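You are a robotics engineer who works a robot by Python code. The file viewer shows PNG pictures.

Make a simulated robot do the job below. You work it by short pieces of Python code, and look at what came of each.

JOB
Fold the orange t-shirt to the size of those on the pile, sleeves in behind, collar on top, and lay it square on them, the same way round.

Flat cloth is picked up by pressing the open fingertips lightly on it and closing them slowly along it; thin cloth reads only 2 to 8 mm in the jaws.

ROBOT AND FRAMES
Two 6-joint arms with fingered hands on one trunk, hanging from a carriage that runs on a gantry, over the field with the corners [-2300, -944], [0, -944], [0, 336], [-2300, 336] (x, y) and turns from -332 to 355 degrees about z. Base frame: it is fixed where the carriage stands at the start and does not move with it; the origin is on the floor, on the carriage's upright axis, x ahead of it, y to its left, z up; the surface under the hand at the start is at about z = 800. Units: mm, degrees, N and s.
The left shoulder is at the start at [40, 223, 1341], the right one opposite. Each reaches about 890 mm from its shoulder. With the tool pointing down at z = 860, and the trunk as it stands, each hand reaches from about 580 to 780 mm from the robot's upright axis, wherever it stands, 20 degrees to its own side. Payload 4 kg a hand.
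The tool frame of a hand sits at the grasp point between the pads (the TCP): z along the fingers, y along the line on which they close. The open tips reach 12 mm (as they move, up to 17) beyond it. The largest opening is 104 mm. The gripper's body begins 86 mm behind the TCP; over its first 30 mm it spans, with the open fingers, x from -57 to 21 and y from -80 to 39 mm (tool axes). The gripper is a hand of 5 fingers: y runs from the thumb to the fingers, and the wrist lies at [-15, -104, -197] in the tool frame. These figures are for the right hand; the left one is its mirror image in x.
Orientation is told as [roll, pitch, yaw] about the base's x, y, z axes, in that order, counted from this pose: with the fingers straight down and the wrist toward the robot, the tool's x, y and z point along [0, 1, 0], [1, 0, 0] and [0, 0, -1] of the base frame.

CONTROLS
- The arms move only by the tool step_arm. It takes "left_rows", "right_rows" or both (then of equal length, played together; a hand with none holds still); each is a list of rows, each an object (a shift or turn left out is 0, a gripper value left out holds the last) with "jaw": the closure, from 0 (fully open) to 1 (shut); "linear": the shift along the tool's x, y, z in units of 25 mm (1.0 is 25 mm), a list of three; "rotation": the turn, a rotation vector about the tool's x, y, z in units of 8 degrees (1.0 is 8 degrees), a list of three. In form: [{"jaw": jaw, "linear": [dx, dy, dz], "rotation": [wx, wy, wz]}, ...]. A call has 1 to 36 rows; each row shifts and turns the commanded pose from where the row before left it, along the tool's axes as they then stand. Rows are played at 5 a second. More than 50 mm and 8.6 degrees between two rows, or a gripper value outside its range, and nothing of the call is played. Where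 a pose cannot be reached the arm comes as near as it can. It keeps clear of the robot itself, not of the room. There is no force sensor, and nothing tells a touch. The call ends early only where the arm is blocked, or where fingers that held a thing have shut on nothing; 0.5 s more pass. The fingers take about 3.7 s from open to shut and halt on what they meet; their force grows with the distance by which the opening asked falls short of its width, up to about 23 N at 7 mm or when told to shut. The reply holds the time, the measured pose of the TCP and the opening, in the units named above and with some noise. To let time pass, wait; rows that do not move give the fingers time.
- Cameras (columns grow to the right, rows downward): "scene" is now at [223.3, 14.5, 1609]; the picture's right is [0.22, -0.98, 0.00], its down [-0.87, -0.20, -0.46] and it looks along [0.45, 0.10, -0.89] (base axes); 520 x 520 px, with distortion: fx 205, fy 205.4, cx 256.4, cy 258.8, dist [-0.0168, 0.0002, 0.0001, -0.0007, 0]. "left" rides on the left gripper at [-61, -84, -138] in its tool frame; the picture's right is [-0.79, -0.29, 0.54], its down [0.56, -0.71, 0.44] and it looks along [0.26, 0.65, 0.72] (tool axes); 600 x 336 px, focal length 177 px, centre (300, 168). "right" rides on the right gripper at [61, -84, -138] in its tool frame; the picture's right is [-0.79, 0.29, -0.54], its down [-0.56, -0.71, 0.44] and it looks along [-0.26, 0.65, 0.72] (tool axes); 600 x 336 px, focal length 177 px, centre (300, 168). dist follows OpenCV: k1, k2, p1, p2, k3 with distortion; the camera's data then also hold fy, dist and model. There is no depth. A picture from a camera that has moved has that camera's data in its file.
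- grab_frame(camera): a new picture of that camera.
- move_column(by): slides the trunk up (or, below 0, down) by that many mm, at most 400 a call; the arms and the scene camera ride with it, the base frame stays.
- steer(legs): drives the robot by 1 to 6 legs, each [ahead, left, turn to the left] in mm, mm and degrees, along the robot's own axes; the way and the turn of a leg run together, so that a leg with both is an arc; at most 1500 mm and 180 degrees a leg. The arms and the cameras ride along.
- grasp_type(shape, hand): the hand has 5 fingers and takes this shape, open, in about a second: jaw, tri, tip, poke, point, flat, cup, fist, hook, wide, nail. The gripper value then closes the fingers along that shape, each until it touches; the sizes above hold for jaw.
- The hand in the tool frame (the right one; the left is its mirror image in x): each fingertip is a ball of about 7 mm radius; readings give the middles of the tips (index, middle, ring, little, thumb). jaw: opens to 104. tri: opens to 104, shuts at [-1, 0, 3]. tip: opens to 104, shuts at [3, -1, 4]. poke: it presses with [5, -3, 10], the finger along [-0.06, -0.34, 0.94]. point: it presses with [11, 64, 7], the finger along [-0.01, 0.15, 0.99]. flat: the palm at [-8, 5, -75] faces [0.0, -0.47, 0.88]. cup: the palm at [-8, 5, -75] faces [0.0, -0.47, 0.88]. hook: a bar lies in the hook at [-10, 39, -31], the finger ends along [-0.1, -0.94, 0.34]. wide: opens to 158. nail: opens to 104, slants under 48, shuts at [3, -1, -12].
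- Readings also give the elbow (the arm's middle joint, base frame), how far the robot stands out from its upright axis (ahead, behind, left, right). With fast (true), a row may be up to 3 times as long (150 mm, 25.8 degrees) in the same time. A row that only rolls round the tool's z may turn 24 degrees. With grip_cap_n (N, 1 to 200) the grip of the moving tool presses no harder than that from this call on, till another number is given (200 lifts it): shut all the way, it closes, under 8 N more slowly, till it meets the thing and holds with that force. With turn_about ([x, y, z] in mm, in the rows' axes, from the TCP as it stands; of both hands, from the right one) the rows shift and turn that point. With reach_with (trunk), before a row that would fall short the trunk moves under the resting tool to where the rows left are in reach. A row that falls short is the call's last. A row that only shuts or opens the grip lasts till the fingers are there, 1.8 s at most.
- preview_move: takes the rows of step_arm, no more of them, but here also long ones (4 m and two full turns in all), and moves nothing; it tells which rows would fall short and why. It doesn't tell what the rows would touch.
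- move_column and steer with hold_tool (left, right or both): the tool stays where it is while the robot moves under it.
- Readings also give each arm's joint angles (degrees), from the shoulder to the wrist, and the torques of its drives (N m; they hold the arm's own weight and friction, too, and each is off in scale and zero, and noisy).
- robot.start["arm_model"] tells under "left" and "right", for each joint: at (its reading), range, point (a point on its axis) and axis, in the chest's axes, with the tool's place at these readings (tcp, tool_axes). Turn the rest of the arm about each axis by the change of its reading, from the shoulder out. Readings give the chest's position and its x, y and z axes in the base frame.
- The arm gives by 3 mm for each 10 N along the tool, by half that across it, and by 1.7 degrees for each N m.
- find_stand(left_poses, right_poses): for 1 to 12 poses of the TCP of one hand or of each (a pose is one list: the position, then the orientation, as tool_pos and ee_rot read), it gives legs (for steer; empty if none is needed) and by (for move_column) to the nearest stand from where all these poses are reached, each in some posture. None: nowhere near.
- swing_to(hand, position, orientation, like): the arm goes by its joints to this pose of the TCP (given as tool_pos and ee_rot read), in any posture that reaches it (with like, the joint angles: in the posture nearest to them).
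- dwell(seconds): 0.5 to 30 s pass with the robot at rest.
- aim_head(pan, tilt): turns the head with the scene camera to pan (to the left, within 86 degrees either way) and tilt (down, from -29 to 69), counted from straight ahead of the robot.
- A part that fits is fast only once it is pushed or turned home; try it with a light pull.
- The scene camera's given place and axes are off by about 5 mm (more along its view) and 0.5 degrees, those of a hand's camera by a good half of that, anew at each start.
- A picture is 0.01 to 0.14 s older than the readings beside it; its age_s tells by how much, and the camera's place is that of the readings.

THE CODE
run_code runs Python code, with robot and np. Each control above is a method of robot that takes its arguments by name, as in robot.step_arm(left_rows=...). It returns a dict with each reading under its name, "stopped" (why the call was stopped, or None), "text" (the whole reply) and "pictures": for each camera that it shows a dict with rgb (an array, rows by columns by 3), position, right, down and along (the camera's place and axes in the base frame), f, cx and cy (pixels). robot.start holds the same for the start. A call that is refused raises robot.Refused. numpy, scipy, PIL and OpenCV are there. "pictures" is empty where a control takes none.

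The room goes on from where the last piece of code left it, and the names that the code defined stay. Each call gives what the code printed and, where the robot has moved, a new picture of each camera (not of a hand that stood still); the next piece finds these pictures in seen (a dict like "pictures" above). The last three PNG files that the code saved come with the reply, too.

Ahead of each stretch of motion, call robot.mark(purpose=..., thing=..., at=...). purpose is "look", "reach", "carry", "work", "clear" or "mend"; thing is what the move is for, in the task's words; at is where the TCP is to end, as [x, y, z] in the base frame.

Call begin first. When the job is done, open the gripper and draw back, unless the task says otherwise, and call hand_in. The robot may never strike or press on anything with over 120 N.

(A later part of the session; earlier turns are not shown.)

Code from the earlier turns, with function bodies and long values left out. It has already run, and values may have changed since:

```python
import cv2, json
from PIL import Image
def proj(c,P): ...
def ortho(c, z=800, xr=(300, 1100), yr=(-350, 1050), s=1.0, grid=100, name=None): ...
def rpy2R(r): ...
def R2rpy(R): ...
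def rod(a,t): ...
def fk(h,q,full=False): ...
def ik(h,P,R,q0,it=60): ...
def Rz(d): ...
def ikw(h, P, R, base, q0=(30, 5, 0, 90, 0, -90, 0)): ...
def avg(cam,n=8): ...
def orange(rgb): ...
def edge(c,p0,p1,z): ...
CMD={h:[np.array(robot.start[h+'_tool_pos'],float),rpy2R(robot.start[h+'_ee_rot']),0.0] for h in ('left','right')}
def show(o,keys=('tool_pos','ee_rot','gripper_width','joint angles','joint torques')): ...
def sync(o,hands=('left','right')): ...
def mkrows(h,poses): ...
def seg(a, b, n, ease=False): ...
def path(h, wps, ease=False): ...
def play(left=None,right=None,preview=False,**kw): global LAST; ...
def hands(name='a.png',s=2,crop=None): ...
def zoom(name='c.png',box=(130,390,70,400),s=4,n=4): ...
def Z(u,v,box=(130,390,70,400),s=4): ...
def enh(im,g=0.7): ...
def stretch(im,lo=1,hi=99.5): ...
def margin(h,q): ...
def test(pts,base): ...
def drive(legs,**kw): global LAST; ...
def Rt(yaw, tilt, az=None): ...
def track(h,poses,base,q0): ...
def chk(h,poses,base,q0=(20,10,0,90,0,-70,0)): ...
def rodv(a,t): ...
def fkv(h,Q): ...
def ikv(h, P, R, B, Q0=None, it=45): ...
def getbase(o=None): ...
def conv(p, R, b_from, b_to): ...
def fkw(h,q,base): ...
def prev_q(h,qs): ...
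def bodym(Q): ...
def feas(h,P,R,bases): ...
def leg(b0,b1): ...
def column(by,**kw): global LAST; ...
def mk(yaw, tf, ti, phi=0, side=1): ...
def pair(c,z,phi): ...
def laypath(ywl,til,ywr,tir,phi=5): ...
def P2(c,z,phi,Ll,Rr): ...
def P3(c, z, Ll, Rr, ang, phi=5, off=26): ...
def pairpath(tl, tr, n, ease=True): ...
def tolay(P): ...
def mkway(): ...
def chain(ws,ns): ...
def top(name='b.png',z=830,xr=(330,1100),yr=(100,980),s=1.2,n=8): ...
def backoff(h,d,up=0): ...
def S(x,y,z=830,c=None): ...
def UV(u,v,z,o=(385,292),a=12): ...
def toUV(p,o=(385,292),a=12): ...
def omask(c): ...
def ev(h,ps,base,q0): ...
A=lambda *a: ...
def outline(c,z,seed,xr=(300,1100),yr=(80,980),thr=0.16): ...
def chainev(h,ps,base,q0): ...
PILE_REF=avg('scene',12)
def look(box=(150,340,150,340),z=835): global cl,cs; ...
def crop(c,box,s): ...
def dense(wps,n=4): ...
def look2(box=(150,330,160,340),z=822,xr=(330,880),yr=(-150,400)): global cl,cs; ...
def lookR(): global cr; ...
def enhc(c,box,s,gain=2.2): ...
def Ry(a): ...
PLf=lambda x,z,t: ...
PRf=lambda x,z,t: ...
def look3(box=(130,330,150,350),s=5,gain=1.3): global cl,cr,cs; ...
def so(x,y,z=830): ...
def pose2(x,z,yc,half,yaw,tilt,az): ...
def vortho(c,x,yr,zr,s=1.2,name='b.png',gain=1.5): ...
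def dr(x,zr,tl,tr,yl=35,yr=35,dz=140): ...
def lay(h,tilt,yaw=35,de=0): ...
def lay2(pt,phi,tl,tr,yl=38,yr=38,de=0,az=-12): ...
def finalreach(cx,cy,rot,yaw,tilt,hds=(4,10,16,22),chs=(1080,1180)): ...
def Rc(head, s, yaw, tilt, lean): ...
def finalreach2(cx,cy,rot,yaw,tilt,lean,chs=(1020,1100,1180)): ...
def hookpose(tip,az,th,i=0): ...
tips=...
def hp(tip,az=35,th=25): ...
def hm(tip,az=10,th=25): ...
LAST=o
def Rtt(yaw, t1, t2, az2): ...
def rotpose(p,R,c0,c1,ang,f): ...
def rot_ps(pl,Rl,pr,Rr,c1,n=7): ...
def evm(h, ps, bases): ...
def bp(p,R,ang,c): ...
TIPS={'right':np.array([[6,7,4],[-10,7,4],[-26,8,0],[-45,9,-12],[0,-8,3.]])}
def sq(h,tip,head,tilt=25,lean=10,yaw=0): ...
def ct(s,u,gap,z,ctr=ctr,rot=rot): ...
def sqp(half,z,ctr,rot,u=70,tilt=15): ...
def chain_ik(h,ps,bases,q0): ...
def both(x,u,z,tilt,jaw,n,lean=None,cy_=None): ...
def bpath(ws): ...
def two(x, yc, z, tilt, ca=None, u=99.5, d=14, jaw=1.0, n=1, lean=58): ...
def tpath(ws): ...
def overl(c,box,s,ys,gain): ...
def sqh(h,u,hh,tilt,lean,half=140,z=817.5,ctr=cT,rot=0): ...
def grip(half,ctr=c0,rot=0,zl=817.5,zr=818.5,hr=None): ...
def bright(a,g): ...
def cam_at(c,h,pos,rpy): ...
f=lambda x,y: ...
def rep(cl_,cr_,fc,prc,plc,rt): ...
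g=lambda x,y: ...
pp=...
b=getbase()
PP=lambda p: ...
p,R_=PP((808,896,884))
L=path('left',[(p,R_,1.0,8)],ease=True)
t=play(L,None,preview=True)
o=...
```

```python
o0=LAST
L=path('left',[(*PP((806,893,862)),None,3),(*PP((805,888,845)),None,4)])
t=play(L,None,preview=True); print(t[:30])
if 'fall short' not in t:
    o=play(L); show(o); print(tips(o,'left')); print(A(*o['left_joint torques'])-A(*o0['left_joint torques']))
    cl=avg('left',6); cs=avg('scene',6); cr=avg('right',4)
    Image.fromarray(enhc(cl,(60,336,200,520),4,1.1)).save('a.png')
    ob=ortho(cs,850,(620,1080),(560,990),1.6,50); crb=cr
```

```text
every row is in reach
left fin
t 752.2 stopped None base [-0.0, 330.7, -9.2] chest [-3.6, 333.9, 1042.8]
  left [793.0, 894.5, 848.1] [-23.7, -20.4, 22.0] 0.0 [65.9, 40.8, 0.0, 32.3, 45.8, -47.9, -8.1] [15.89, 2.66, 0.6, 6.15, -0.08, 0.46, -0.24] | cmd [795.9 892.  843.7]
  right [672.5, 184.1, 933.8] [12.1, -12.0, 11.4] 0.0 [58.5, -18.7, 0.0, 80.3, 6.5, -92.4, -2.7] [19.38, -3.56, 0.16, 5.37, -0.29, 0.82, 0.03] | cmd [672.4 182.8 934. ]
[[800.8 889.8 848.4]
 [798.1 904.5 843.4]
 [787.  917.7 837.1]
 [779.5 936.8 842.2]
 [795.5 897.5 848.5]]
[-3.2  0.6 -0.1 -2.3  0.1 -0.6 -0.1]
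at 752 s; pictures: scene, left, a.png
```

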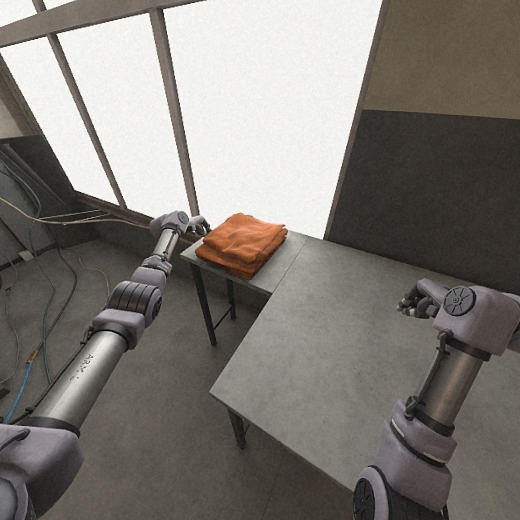

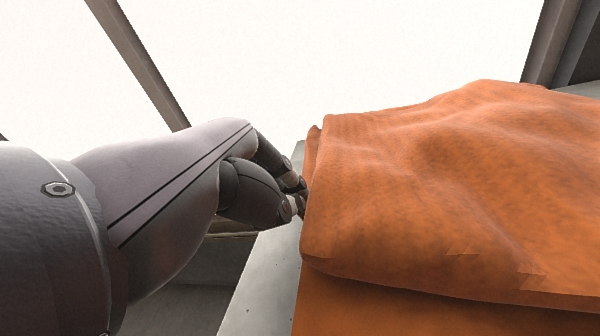

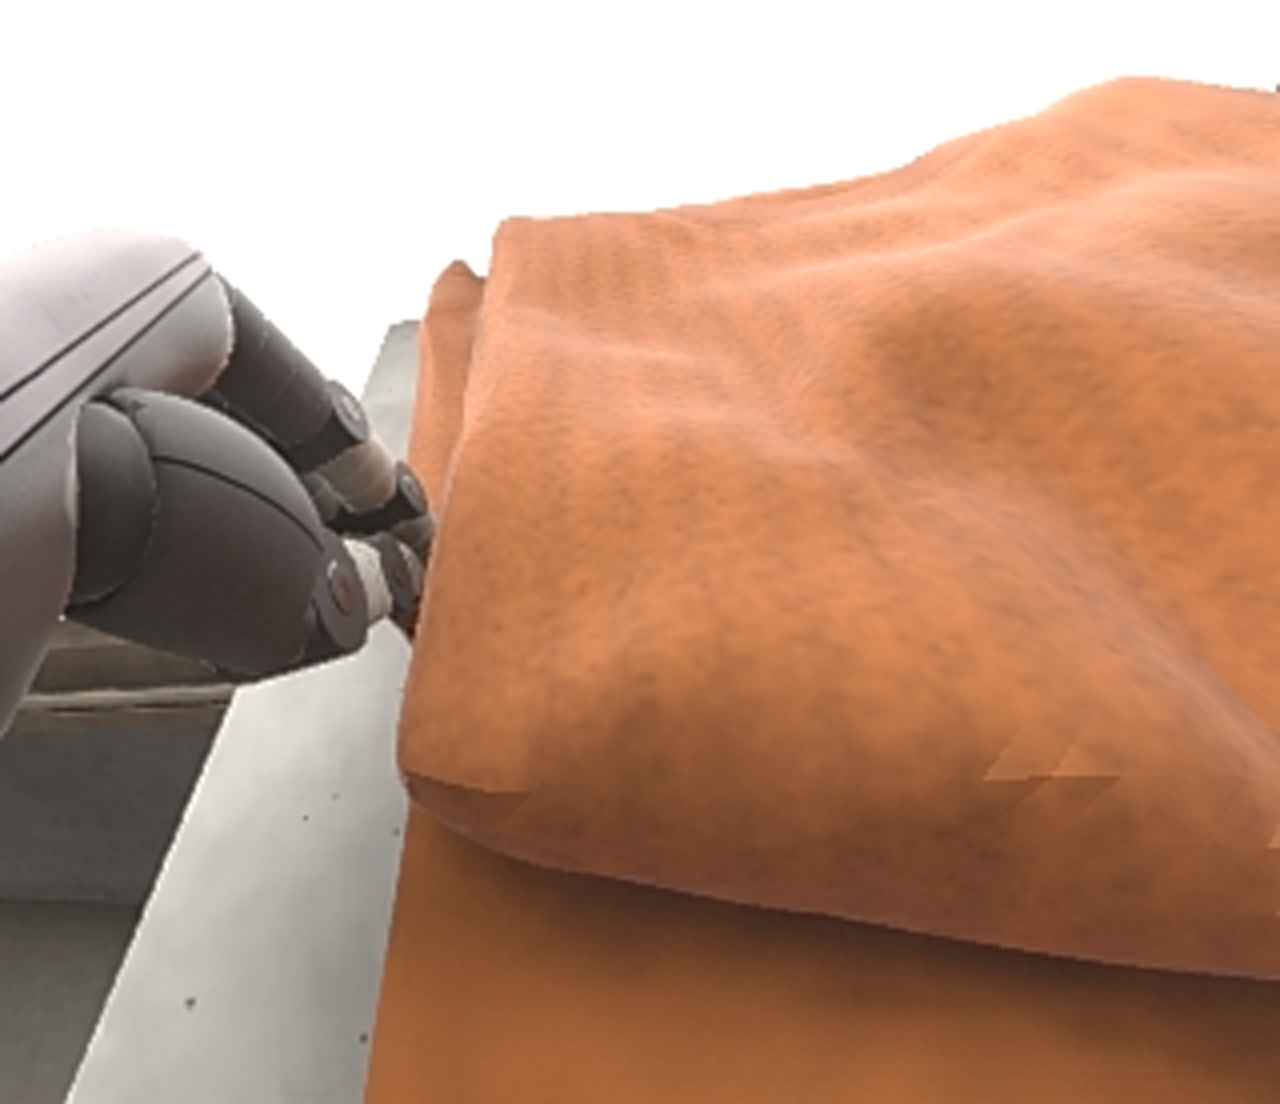

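```python
L=path('left',[(*PP((784,886,845.5)),None,8)])
o=play(L); show(o); print(tips(o,'left'))
cl=avg('left',6); cs=avg('scene',8); cr=avg('right',4)
Image.fromarray(enhc(cl,(60,336,200,520),4,1.1)).save('a.png')
oa=ortho(cs,850,(620,1080),(560,990),1.6,50)
Image.fromarray(np.hstack([ob,oa])).save('b.png')
Image.fromarray(np.vstack([enhc(c,(0,110,0,240),5,1.0) for c in (crb,cr)])).save('c.png')
```

```text
t 754.1 stopped None base [0.1, 330.7, -9.2] chest [-3.1, 333.8, 1042.8]
  left [773.4, 891.0, 847.1] [-23.7, -20.5, 22.0] 0.0 [53.5, 43.7, 0.0, 49.4, 47.3, -51.0, 2.3] [15.2, 7.69, 0.47, 6.43, -0.18, -0.02, -0.14] | cmd [774.9 890.  844.2]
  right [673.1, 183.8, 934.3] [12.1, -12.0, 11.4] 0.0 [58.5, -18.7, 0.0, 80.3, 6.5, -92.4, -2.7] [19.36, -3.51, 0.14, 5.47, -0.36, 0.83, 0.01] | cmd [672.4 182.8 934. ]
[[781.9 886.4 847.3]
 [779.4 901.6 841.2]
 [767.4 914.2 836.1]
 [759.9 933.3 841.3]
 [776.3 893.9 848.2]]
at 754 s; pictures: scene, left, a.png, b.png, c.png
```

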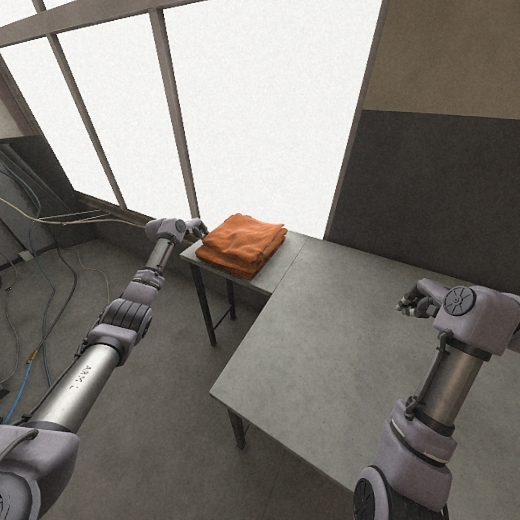

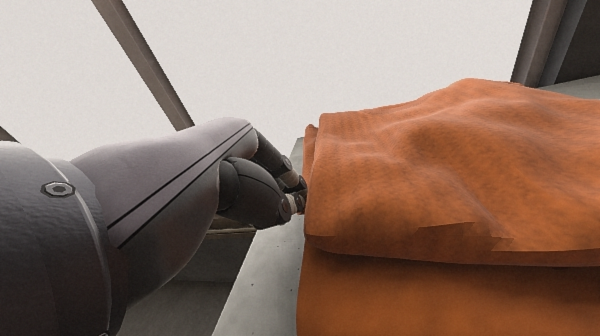

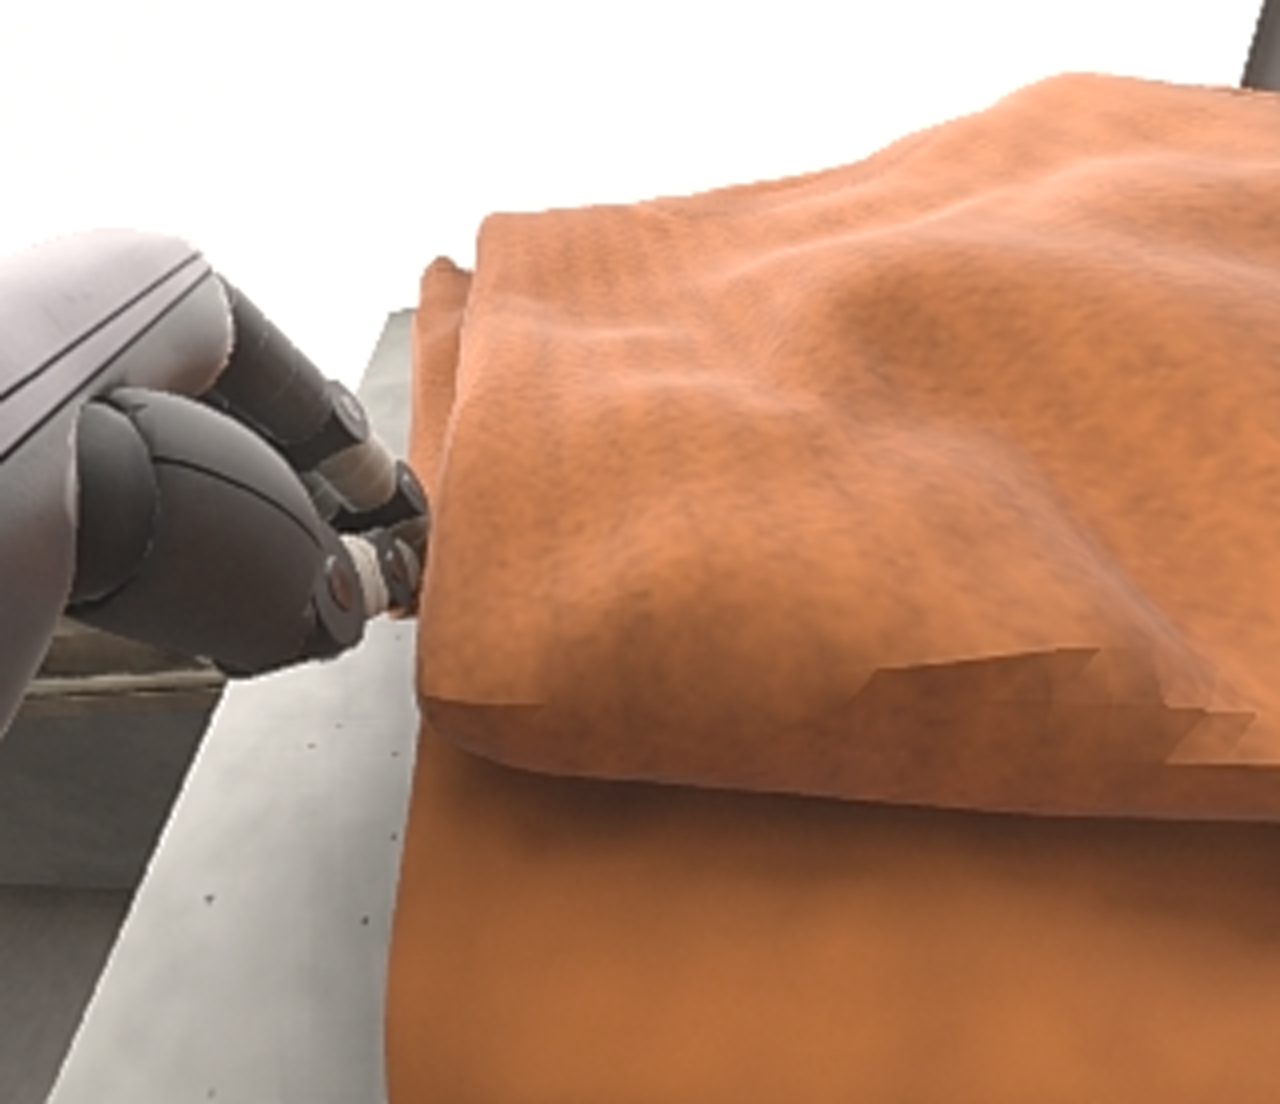

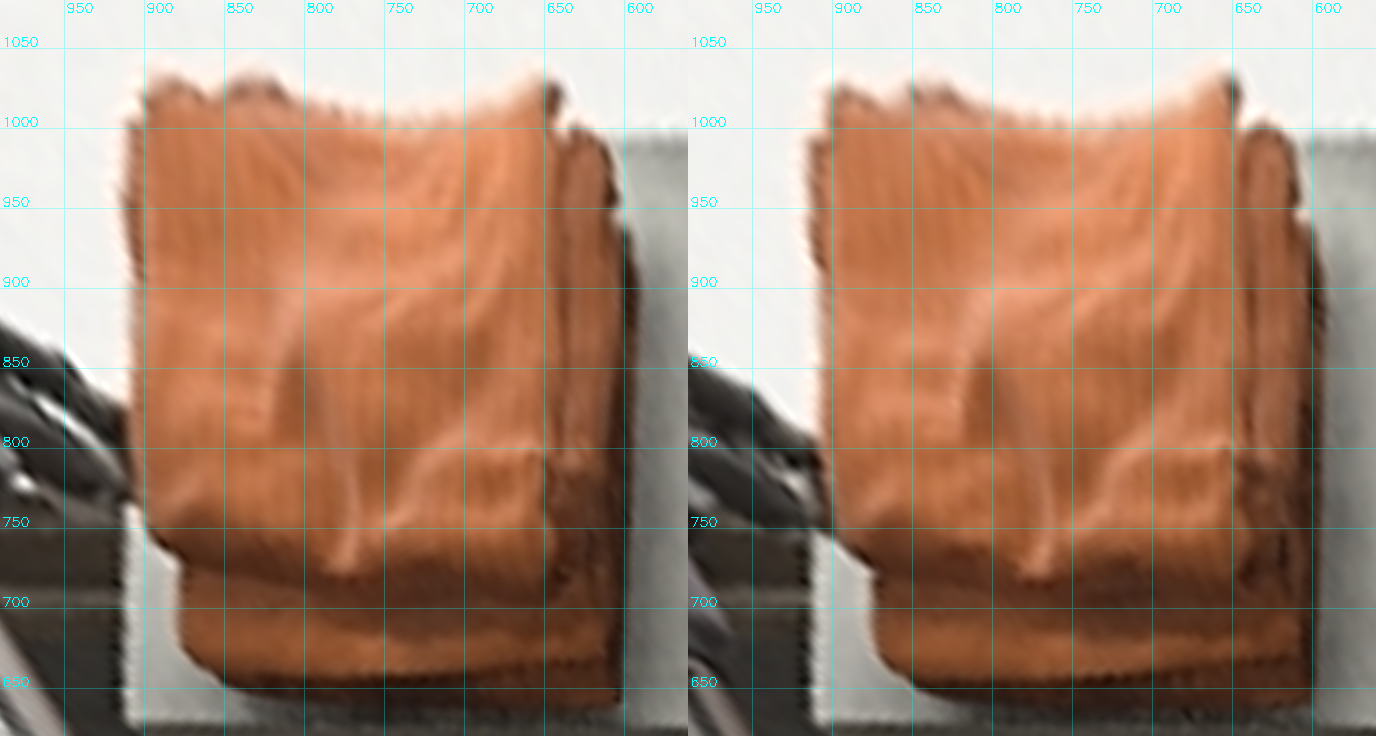

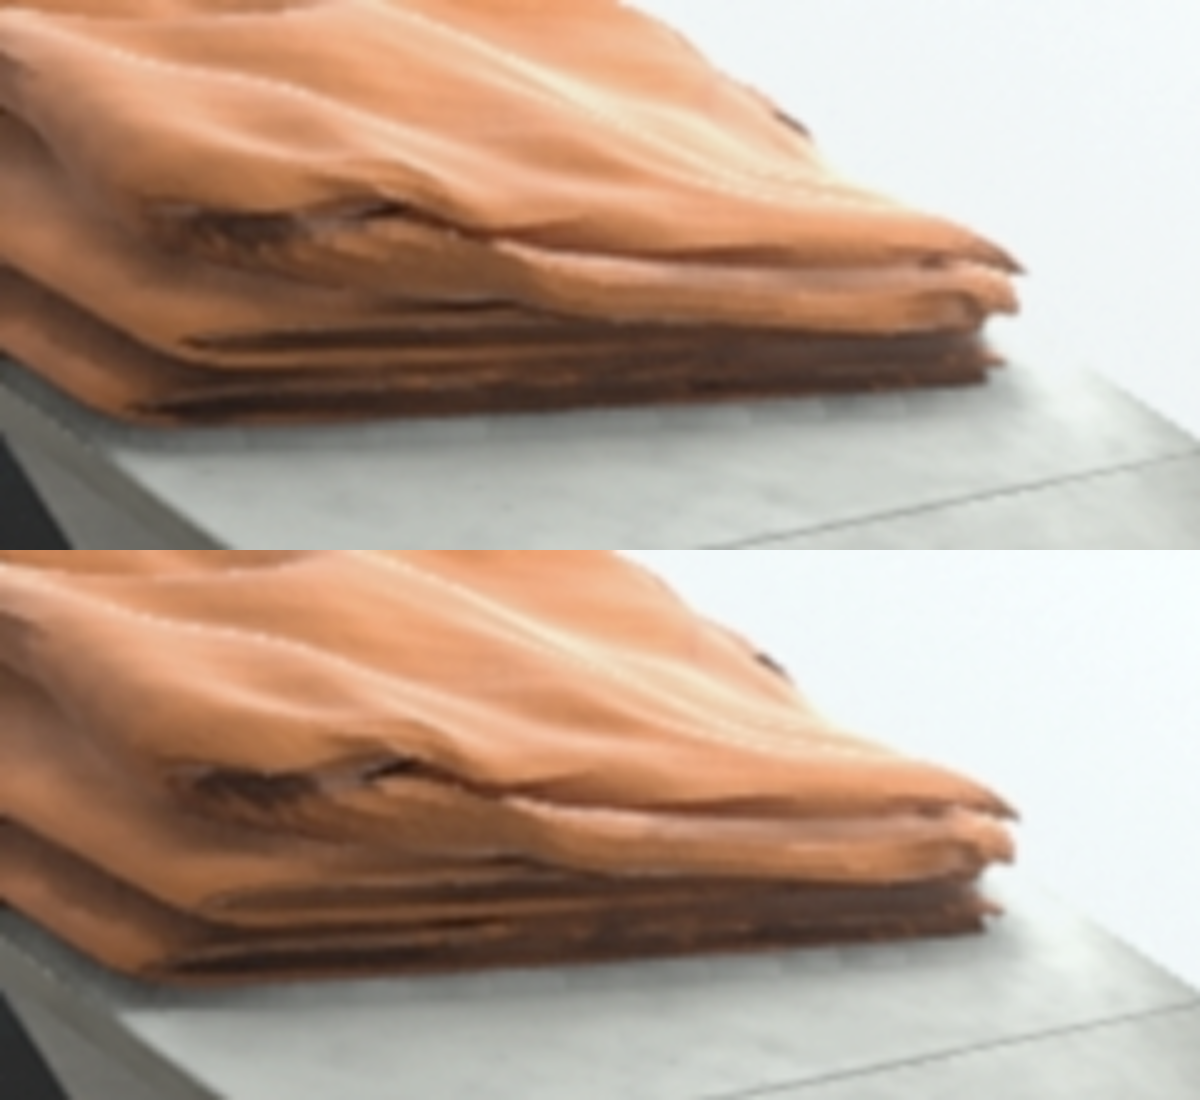

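```python
ob=oa; crb=cr; clb=cl
L=path('left',[(*PP((783,886.5,847)),None,1),(*PP((768,886,847)),None,7)])
o=play(L); show(o); print(tips(o,'left'))
cl=avg('left',6); cs=avg('scene',8); cr=avg('right',4)
Image.fromarray(np.hstack([bright(ortho(c,845,(660,800),(740,920),4,20),1.3) for c in (clb,cl)])).save('a.png')
oa=ortho(cs,850,(620,1080),(560,990),1.6,50)
Image.fromarray(np.hstack([ob,oa])).save('b.png')
Image.fromarray(np.vstack([enhc(c,(0,110,0,240),5,1.0) for c in (crb,cr)])).save('c.png')
```

```text
t 756.3 stopped None base [-0.0, 330.7, -9.2] chest [-3.3, 333.5, 1042.7]
  left [757.0, 890.2, 847.1] [-23.7, -20.2, 21.9] 0.0 [47.3, 46.3, 0.0, 57.2, 49.0, -52.0, 7.2] [14.56, 10.05, 0.61, 6.64, -0.31, 0.61, -0.15] | cmd [758.9 890.  845.7]
  right [672.8, 183.5, 934.2] [12.0, -12.0, 11.4] 0.0 [58.5, -18.7, 0.0, 80.3, 6.5, -92.4, -2.7] [19.31, -3.73, 0.31, 5.6, -0.31, 0.84, 0.04] | cmd [672.4 182.8 934. ]
[[765.5 885.6 847.2]
 [762.9 900.7 841.1]
 [751.  913.4 836.1]
 [743.6 932.5 841.2]
 [759.9 893.1 848.2]]
at 756 s; pictures: scene, left, a.png, b.png, c.png
```

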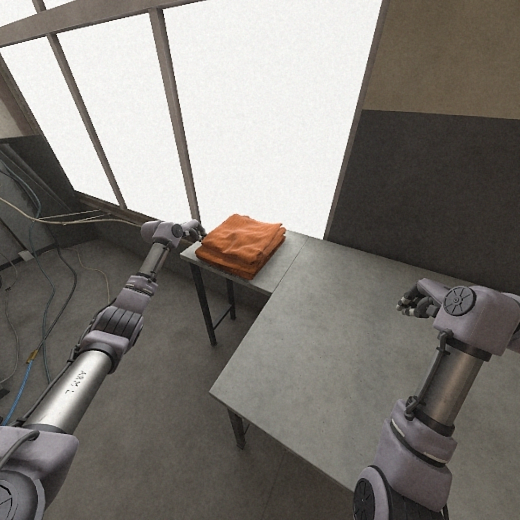

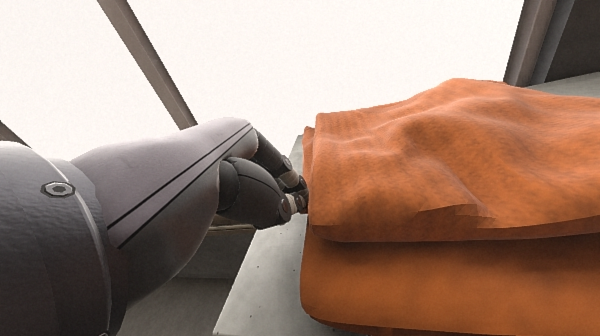

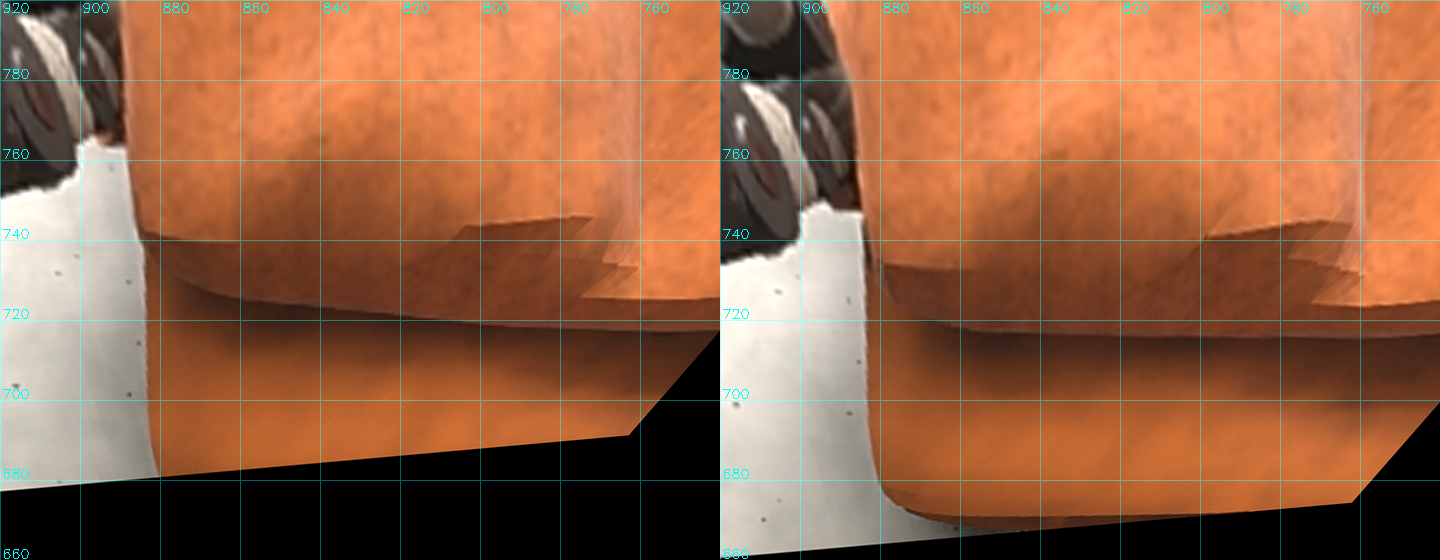

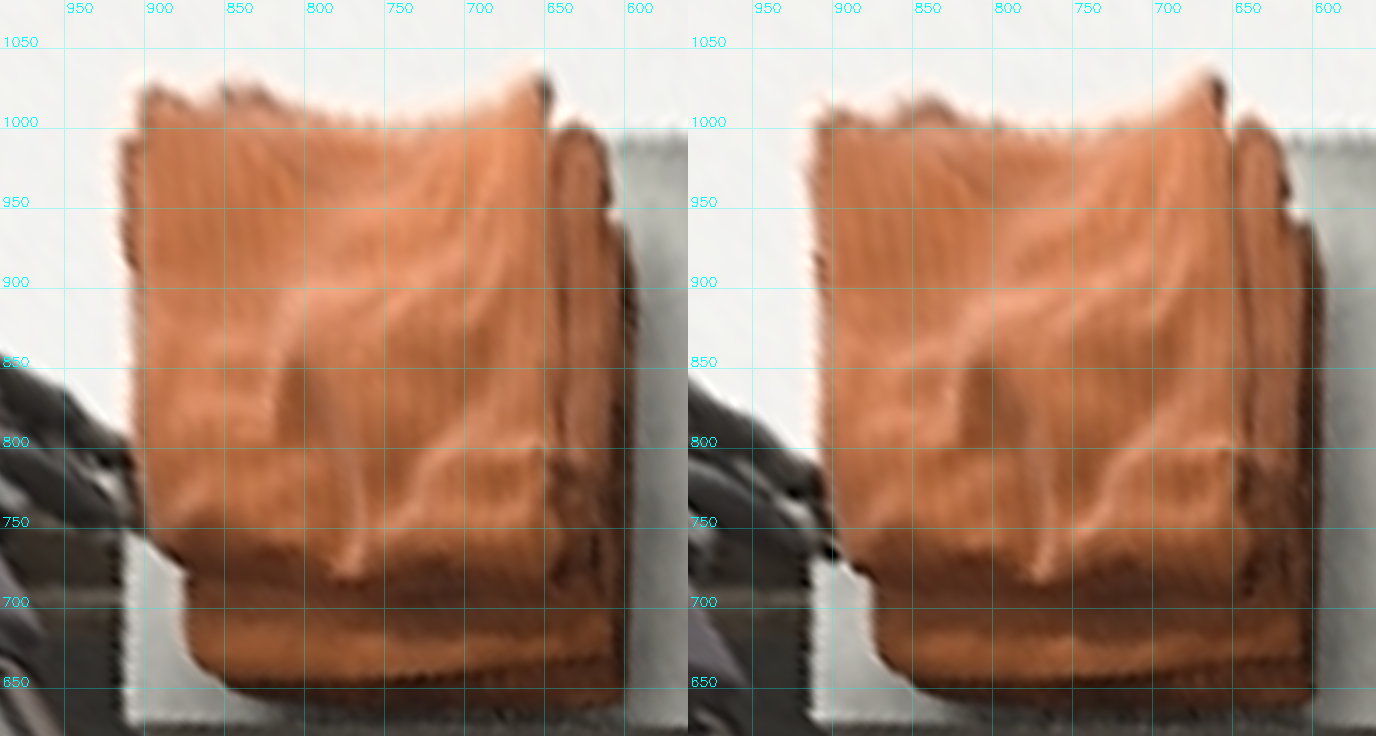

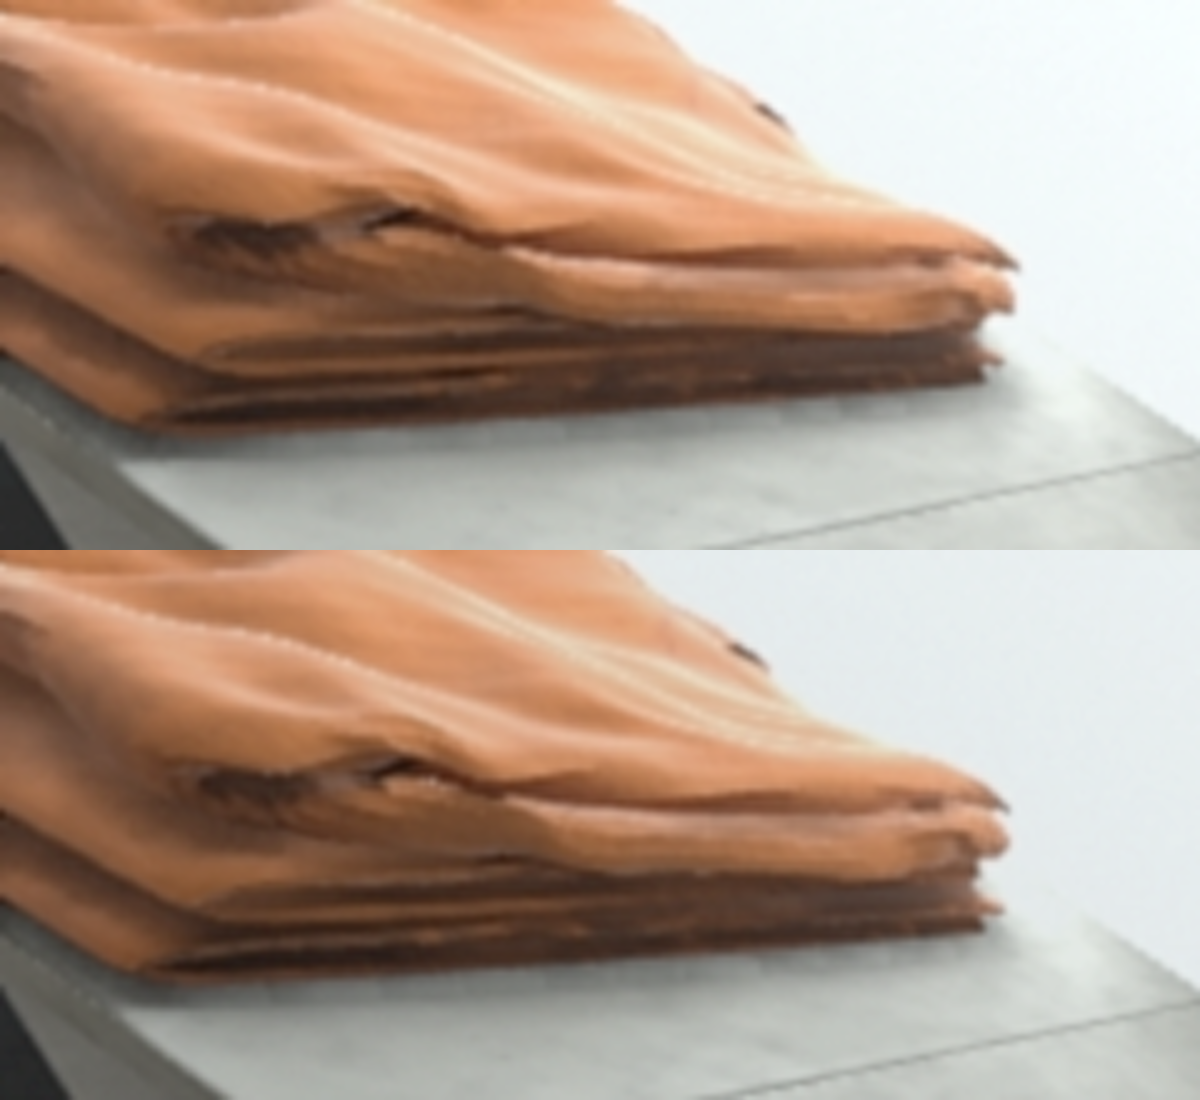

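```python
robot.mark(purpose='clear',thing='orange t-shirt',at=[735,915,935])
L=path('left',[(*PP((768,893,858)),None,2),(*PP((762,910,885)),None,3),(*PP((745,915,940)),0.7,4)])
t=play(L,None,preview=True); print(t[:30])
if 'fall short' not in t:
    o=play(L); show(o)
    cl=avg('left',6); cs=avg('scene',10); cr=avg('right',6)
    Image.fromarray(enhc(cl,(0,336,0,600),2,1.1)).save('a.png')
    def side(c,y,xr=(640,1080),zr=(780,910),s=3):
        xs=np.arange(xr[0],xr[1],1/s); zs=np.arange(zr[1],zr[0],-1/s); X,Z_=np.meshgrid(xs,zs)
        uv=proj(c,np.stack([X,np.full_like(X,y),Z_],-1)).astype(np.float32); im=np.ascontiguousarray(cv2.remap(c['rgb'],uv[...,0],uv[...,1],cv2.INTER_CUBIC))
        for x in range(650,xr[1],50): q=int((x-xr[0])*s); cv2.line(im,(q,0),(q,im.shape[0]),(0,200,255),1); cv2.putText(im,str(x),(q+2,12),0,0.45,(0,0,255),1)
        for z in range(800,zr[1],20): q=int((zr[1]-z)*s); cv2.line(im,(0,q),(30,q),(0,0,255),1); cv2.putText(im,str(z),(32,q+4),0,0.45,(0,0,255),1)
        return im
    Image.fromarray(np.vstack([side(cr,620),side(cr,650)])).save('b.png'); print(cr['position'])
    Image.fromarray(enhc(cs,(195,290,180,305),9,1.0)).save('c.png')
```

```text
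every row is in reach
left fin
t 758.6 stopped None base [0.1, 330.7, -9.2] chest [-3.6, 333.3, 1042.7]
  left [733.1, 918.1, 938.2] [-23.7, -20.1, 21.9] 27.1 [54.7, 51.5, 0.0, 59.6, 50.0, -62.5, 8.0] [16.58, 9.37, 0.66, 7.21, -0.25, 1.27, -0.15] | cmd [735.9 919.  938.7]
  right [672.5, 183.2, 934.0] [12.0, -12.0, 11.4] 0.0 [58.5, -18.7, 0.0, 80.3, 6.5, -92.4, -2.7] [19.45, -3.59, 0.22, 5.55, -0.35, 0.81, 0.03] | cmd [672.4 182.8 934. ]
[ 555.6  191.1 1060.1]
at 759 s; pictures: scene, left, a.png, b.png, c.png
```

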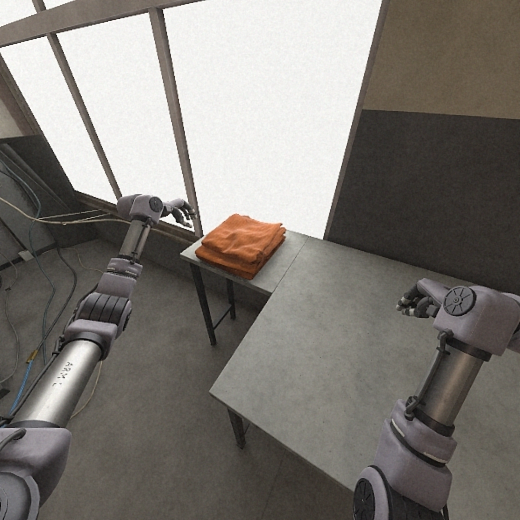

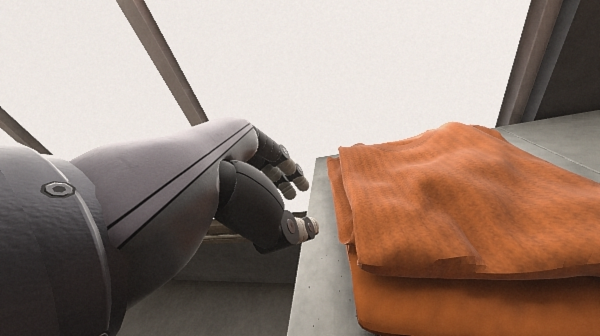

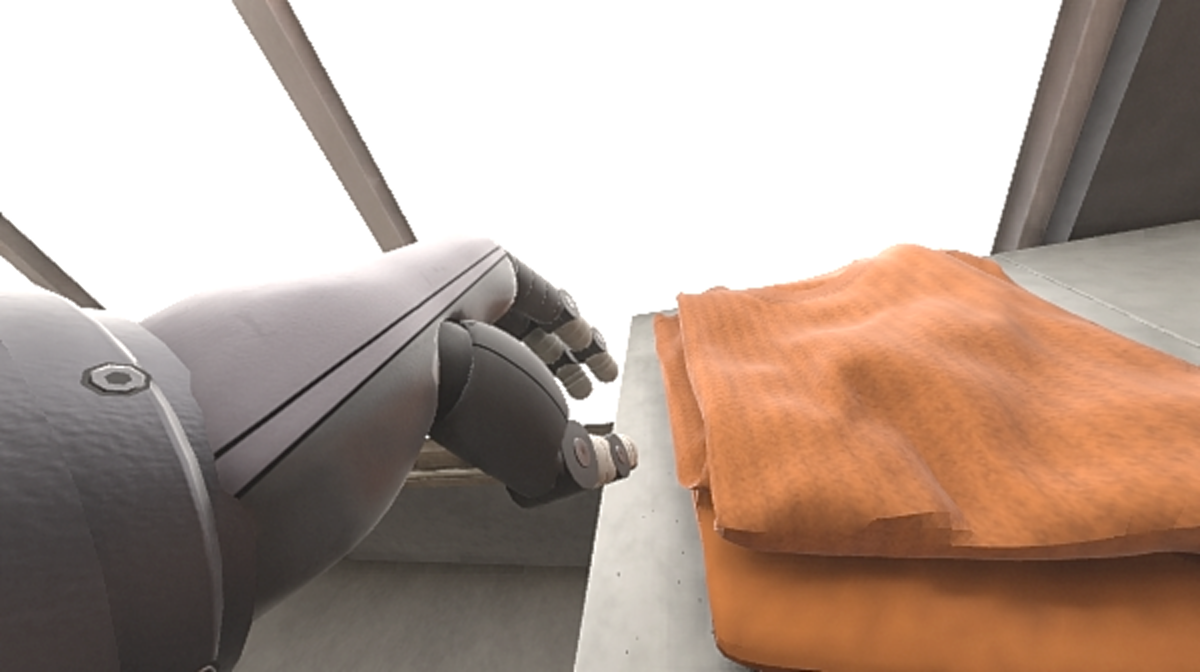

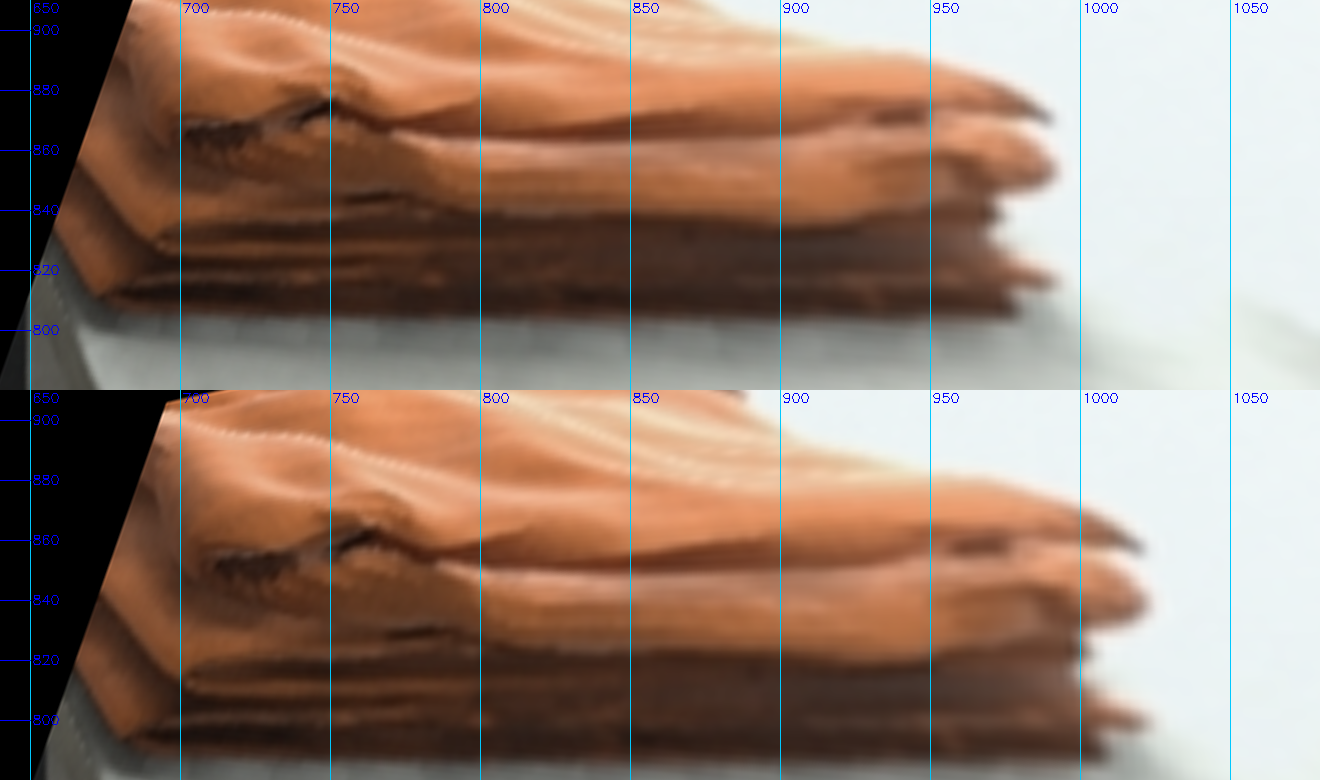

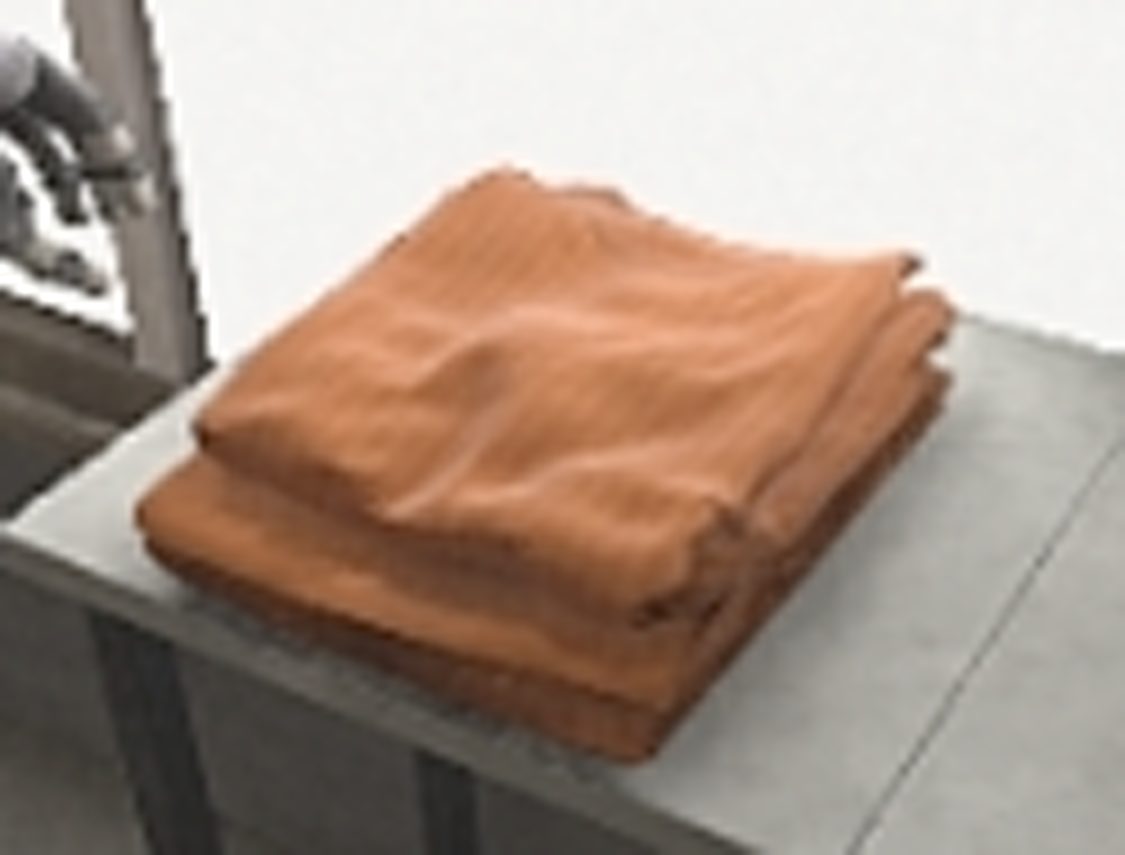

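```python
robot.mark(purpose='clear',thing='orange t-shirt and pile',at=[640,860,1300])
L=path('left',[(A(645,862,985),None,0.0,13)],ease=True); R=path('right',[(A(640,150,975),None,0.0,13)],ease=True)
t=play(L,R,preview=True); print(t[:30])
if 'fall short' not in t:
    o=play(L,R)
    o=column(320); show(o)
    cs=avg('scene',16)
    Image.fromarray(np.hstack([ortho(PILE_REF,835,(600,1080),(540,990),1.8,50),ortho(cs,850,(600,1080),(540,990),1.8,50)])).save('b.png')
    uv=proj(cs,A(850,760,840)); u_,v_=int(uv[0]),int(uv[1])
    Image.fromarray(enhc(cs,(v_-50,v_+50,u_-60,u_+60),9,1.0)).save('c.png'); print(cs['position'])
```

```text
left hand would fall short: ro
at 759 s; pictures: scene
```

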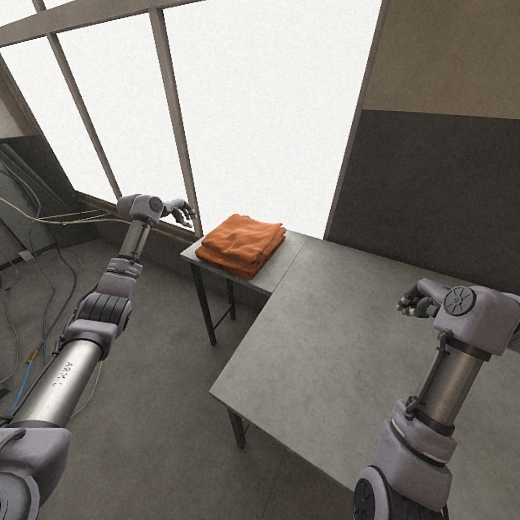

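```python
for pl in (A(700,860,975),A(715,890,970),A(730,915,965)):
    L=path('left',[(pl,None,0.0,13)],ease=True); R=path('right',[(A(655,160,965),None,0.0,13)],ease=True)
    t=play(L,R,preview=True); print(pl,t[:150])
    if 'fall short' not in t: break
if 'fall short' not in t:
    robot.mark(purpose='clear',thing='orange t-shirt and pile',at=[float(pl[0]),float(pl[1]),float(pl[2]+320)])
    o=play(L,R)
    o=column(320); show(o)
    cs=avg('scene',16)
    Image.fromarray(np.hstack([ortho(PILE_REF,835,(600,1080),(540,990),1.8,50),ortho(cs,850,(600,1080),(540,990),1.8,50)])).save('b.png')
    uv=proj(cs,A(850,760,840)); u_,v_=int(uv[0]),int(uv[1])
    Image.fromarray(enhc(cs,(v_-50,v_+50,u_-60,u_+60),9,1.0)).save('c.png'); print(cs['position'])
```

```text
[700. 860. 975.] every row is in reach
left fingertips at the last pose, as now bent (base frame): [[719.0, 859.0, 982.0], [716.0, 875.0, 975.0], [709.0, 892.0, 972.0]
t 766.1 stopped None base [0.1, 330.7, -9.2] chest [-3.6, 333.2, 1362.8]
  left [697.2, 859.3, 1293.6] [-23.7, -20.1, 21.8] 101.3 [41.0, 57.8, 0.0, 84.1, 50.8, -66.4, 28.2] [13.7, 11.97, 0.71, 5.28, -0.6, 1.37, -0.05] | cmd [ 697.2  859.3 1293.6]
  right [655.4, 160.2, 1284.4] [12.0, -12.0, 11.4] 98.3 [60.3, -16.0, 0.0, 84.7, 9.3, -98.4, -1.6] [18.71, -2.57, 0.08, 4.66, -0.2, 0.81, 0.01] | cmd [ 655.4  160.2 1284.4]
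[ 231.1  350.5 1662.1]
at 766 s; pictures: scene, right, left, b.png, c.png
```

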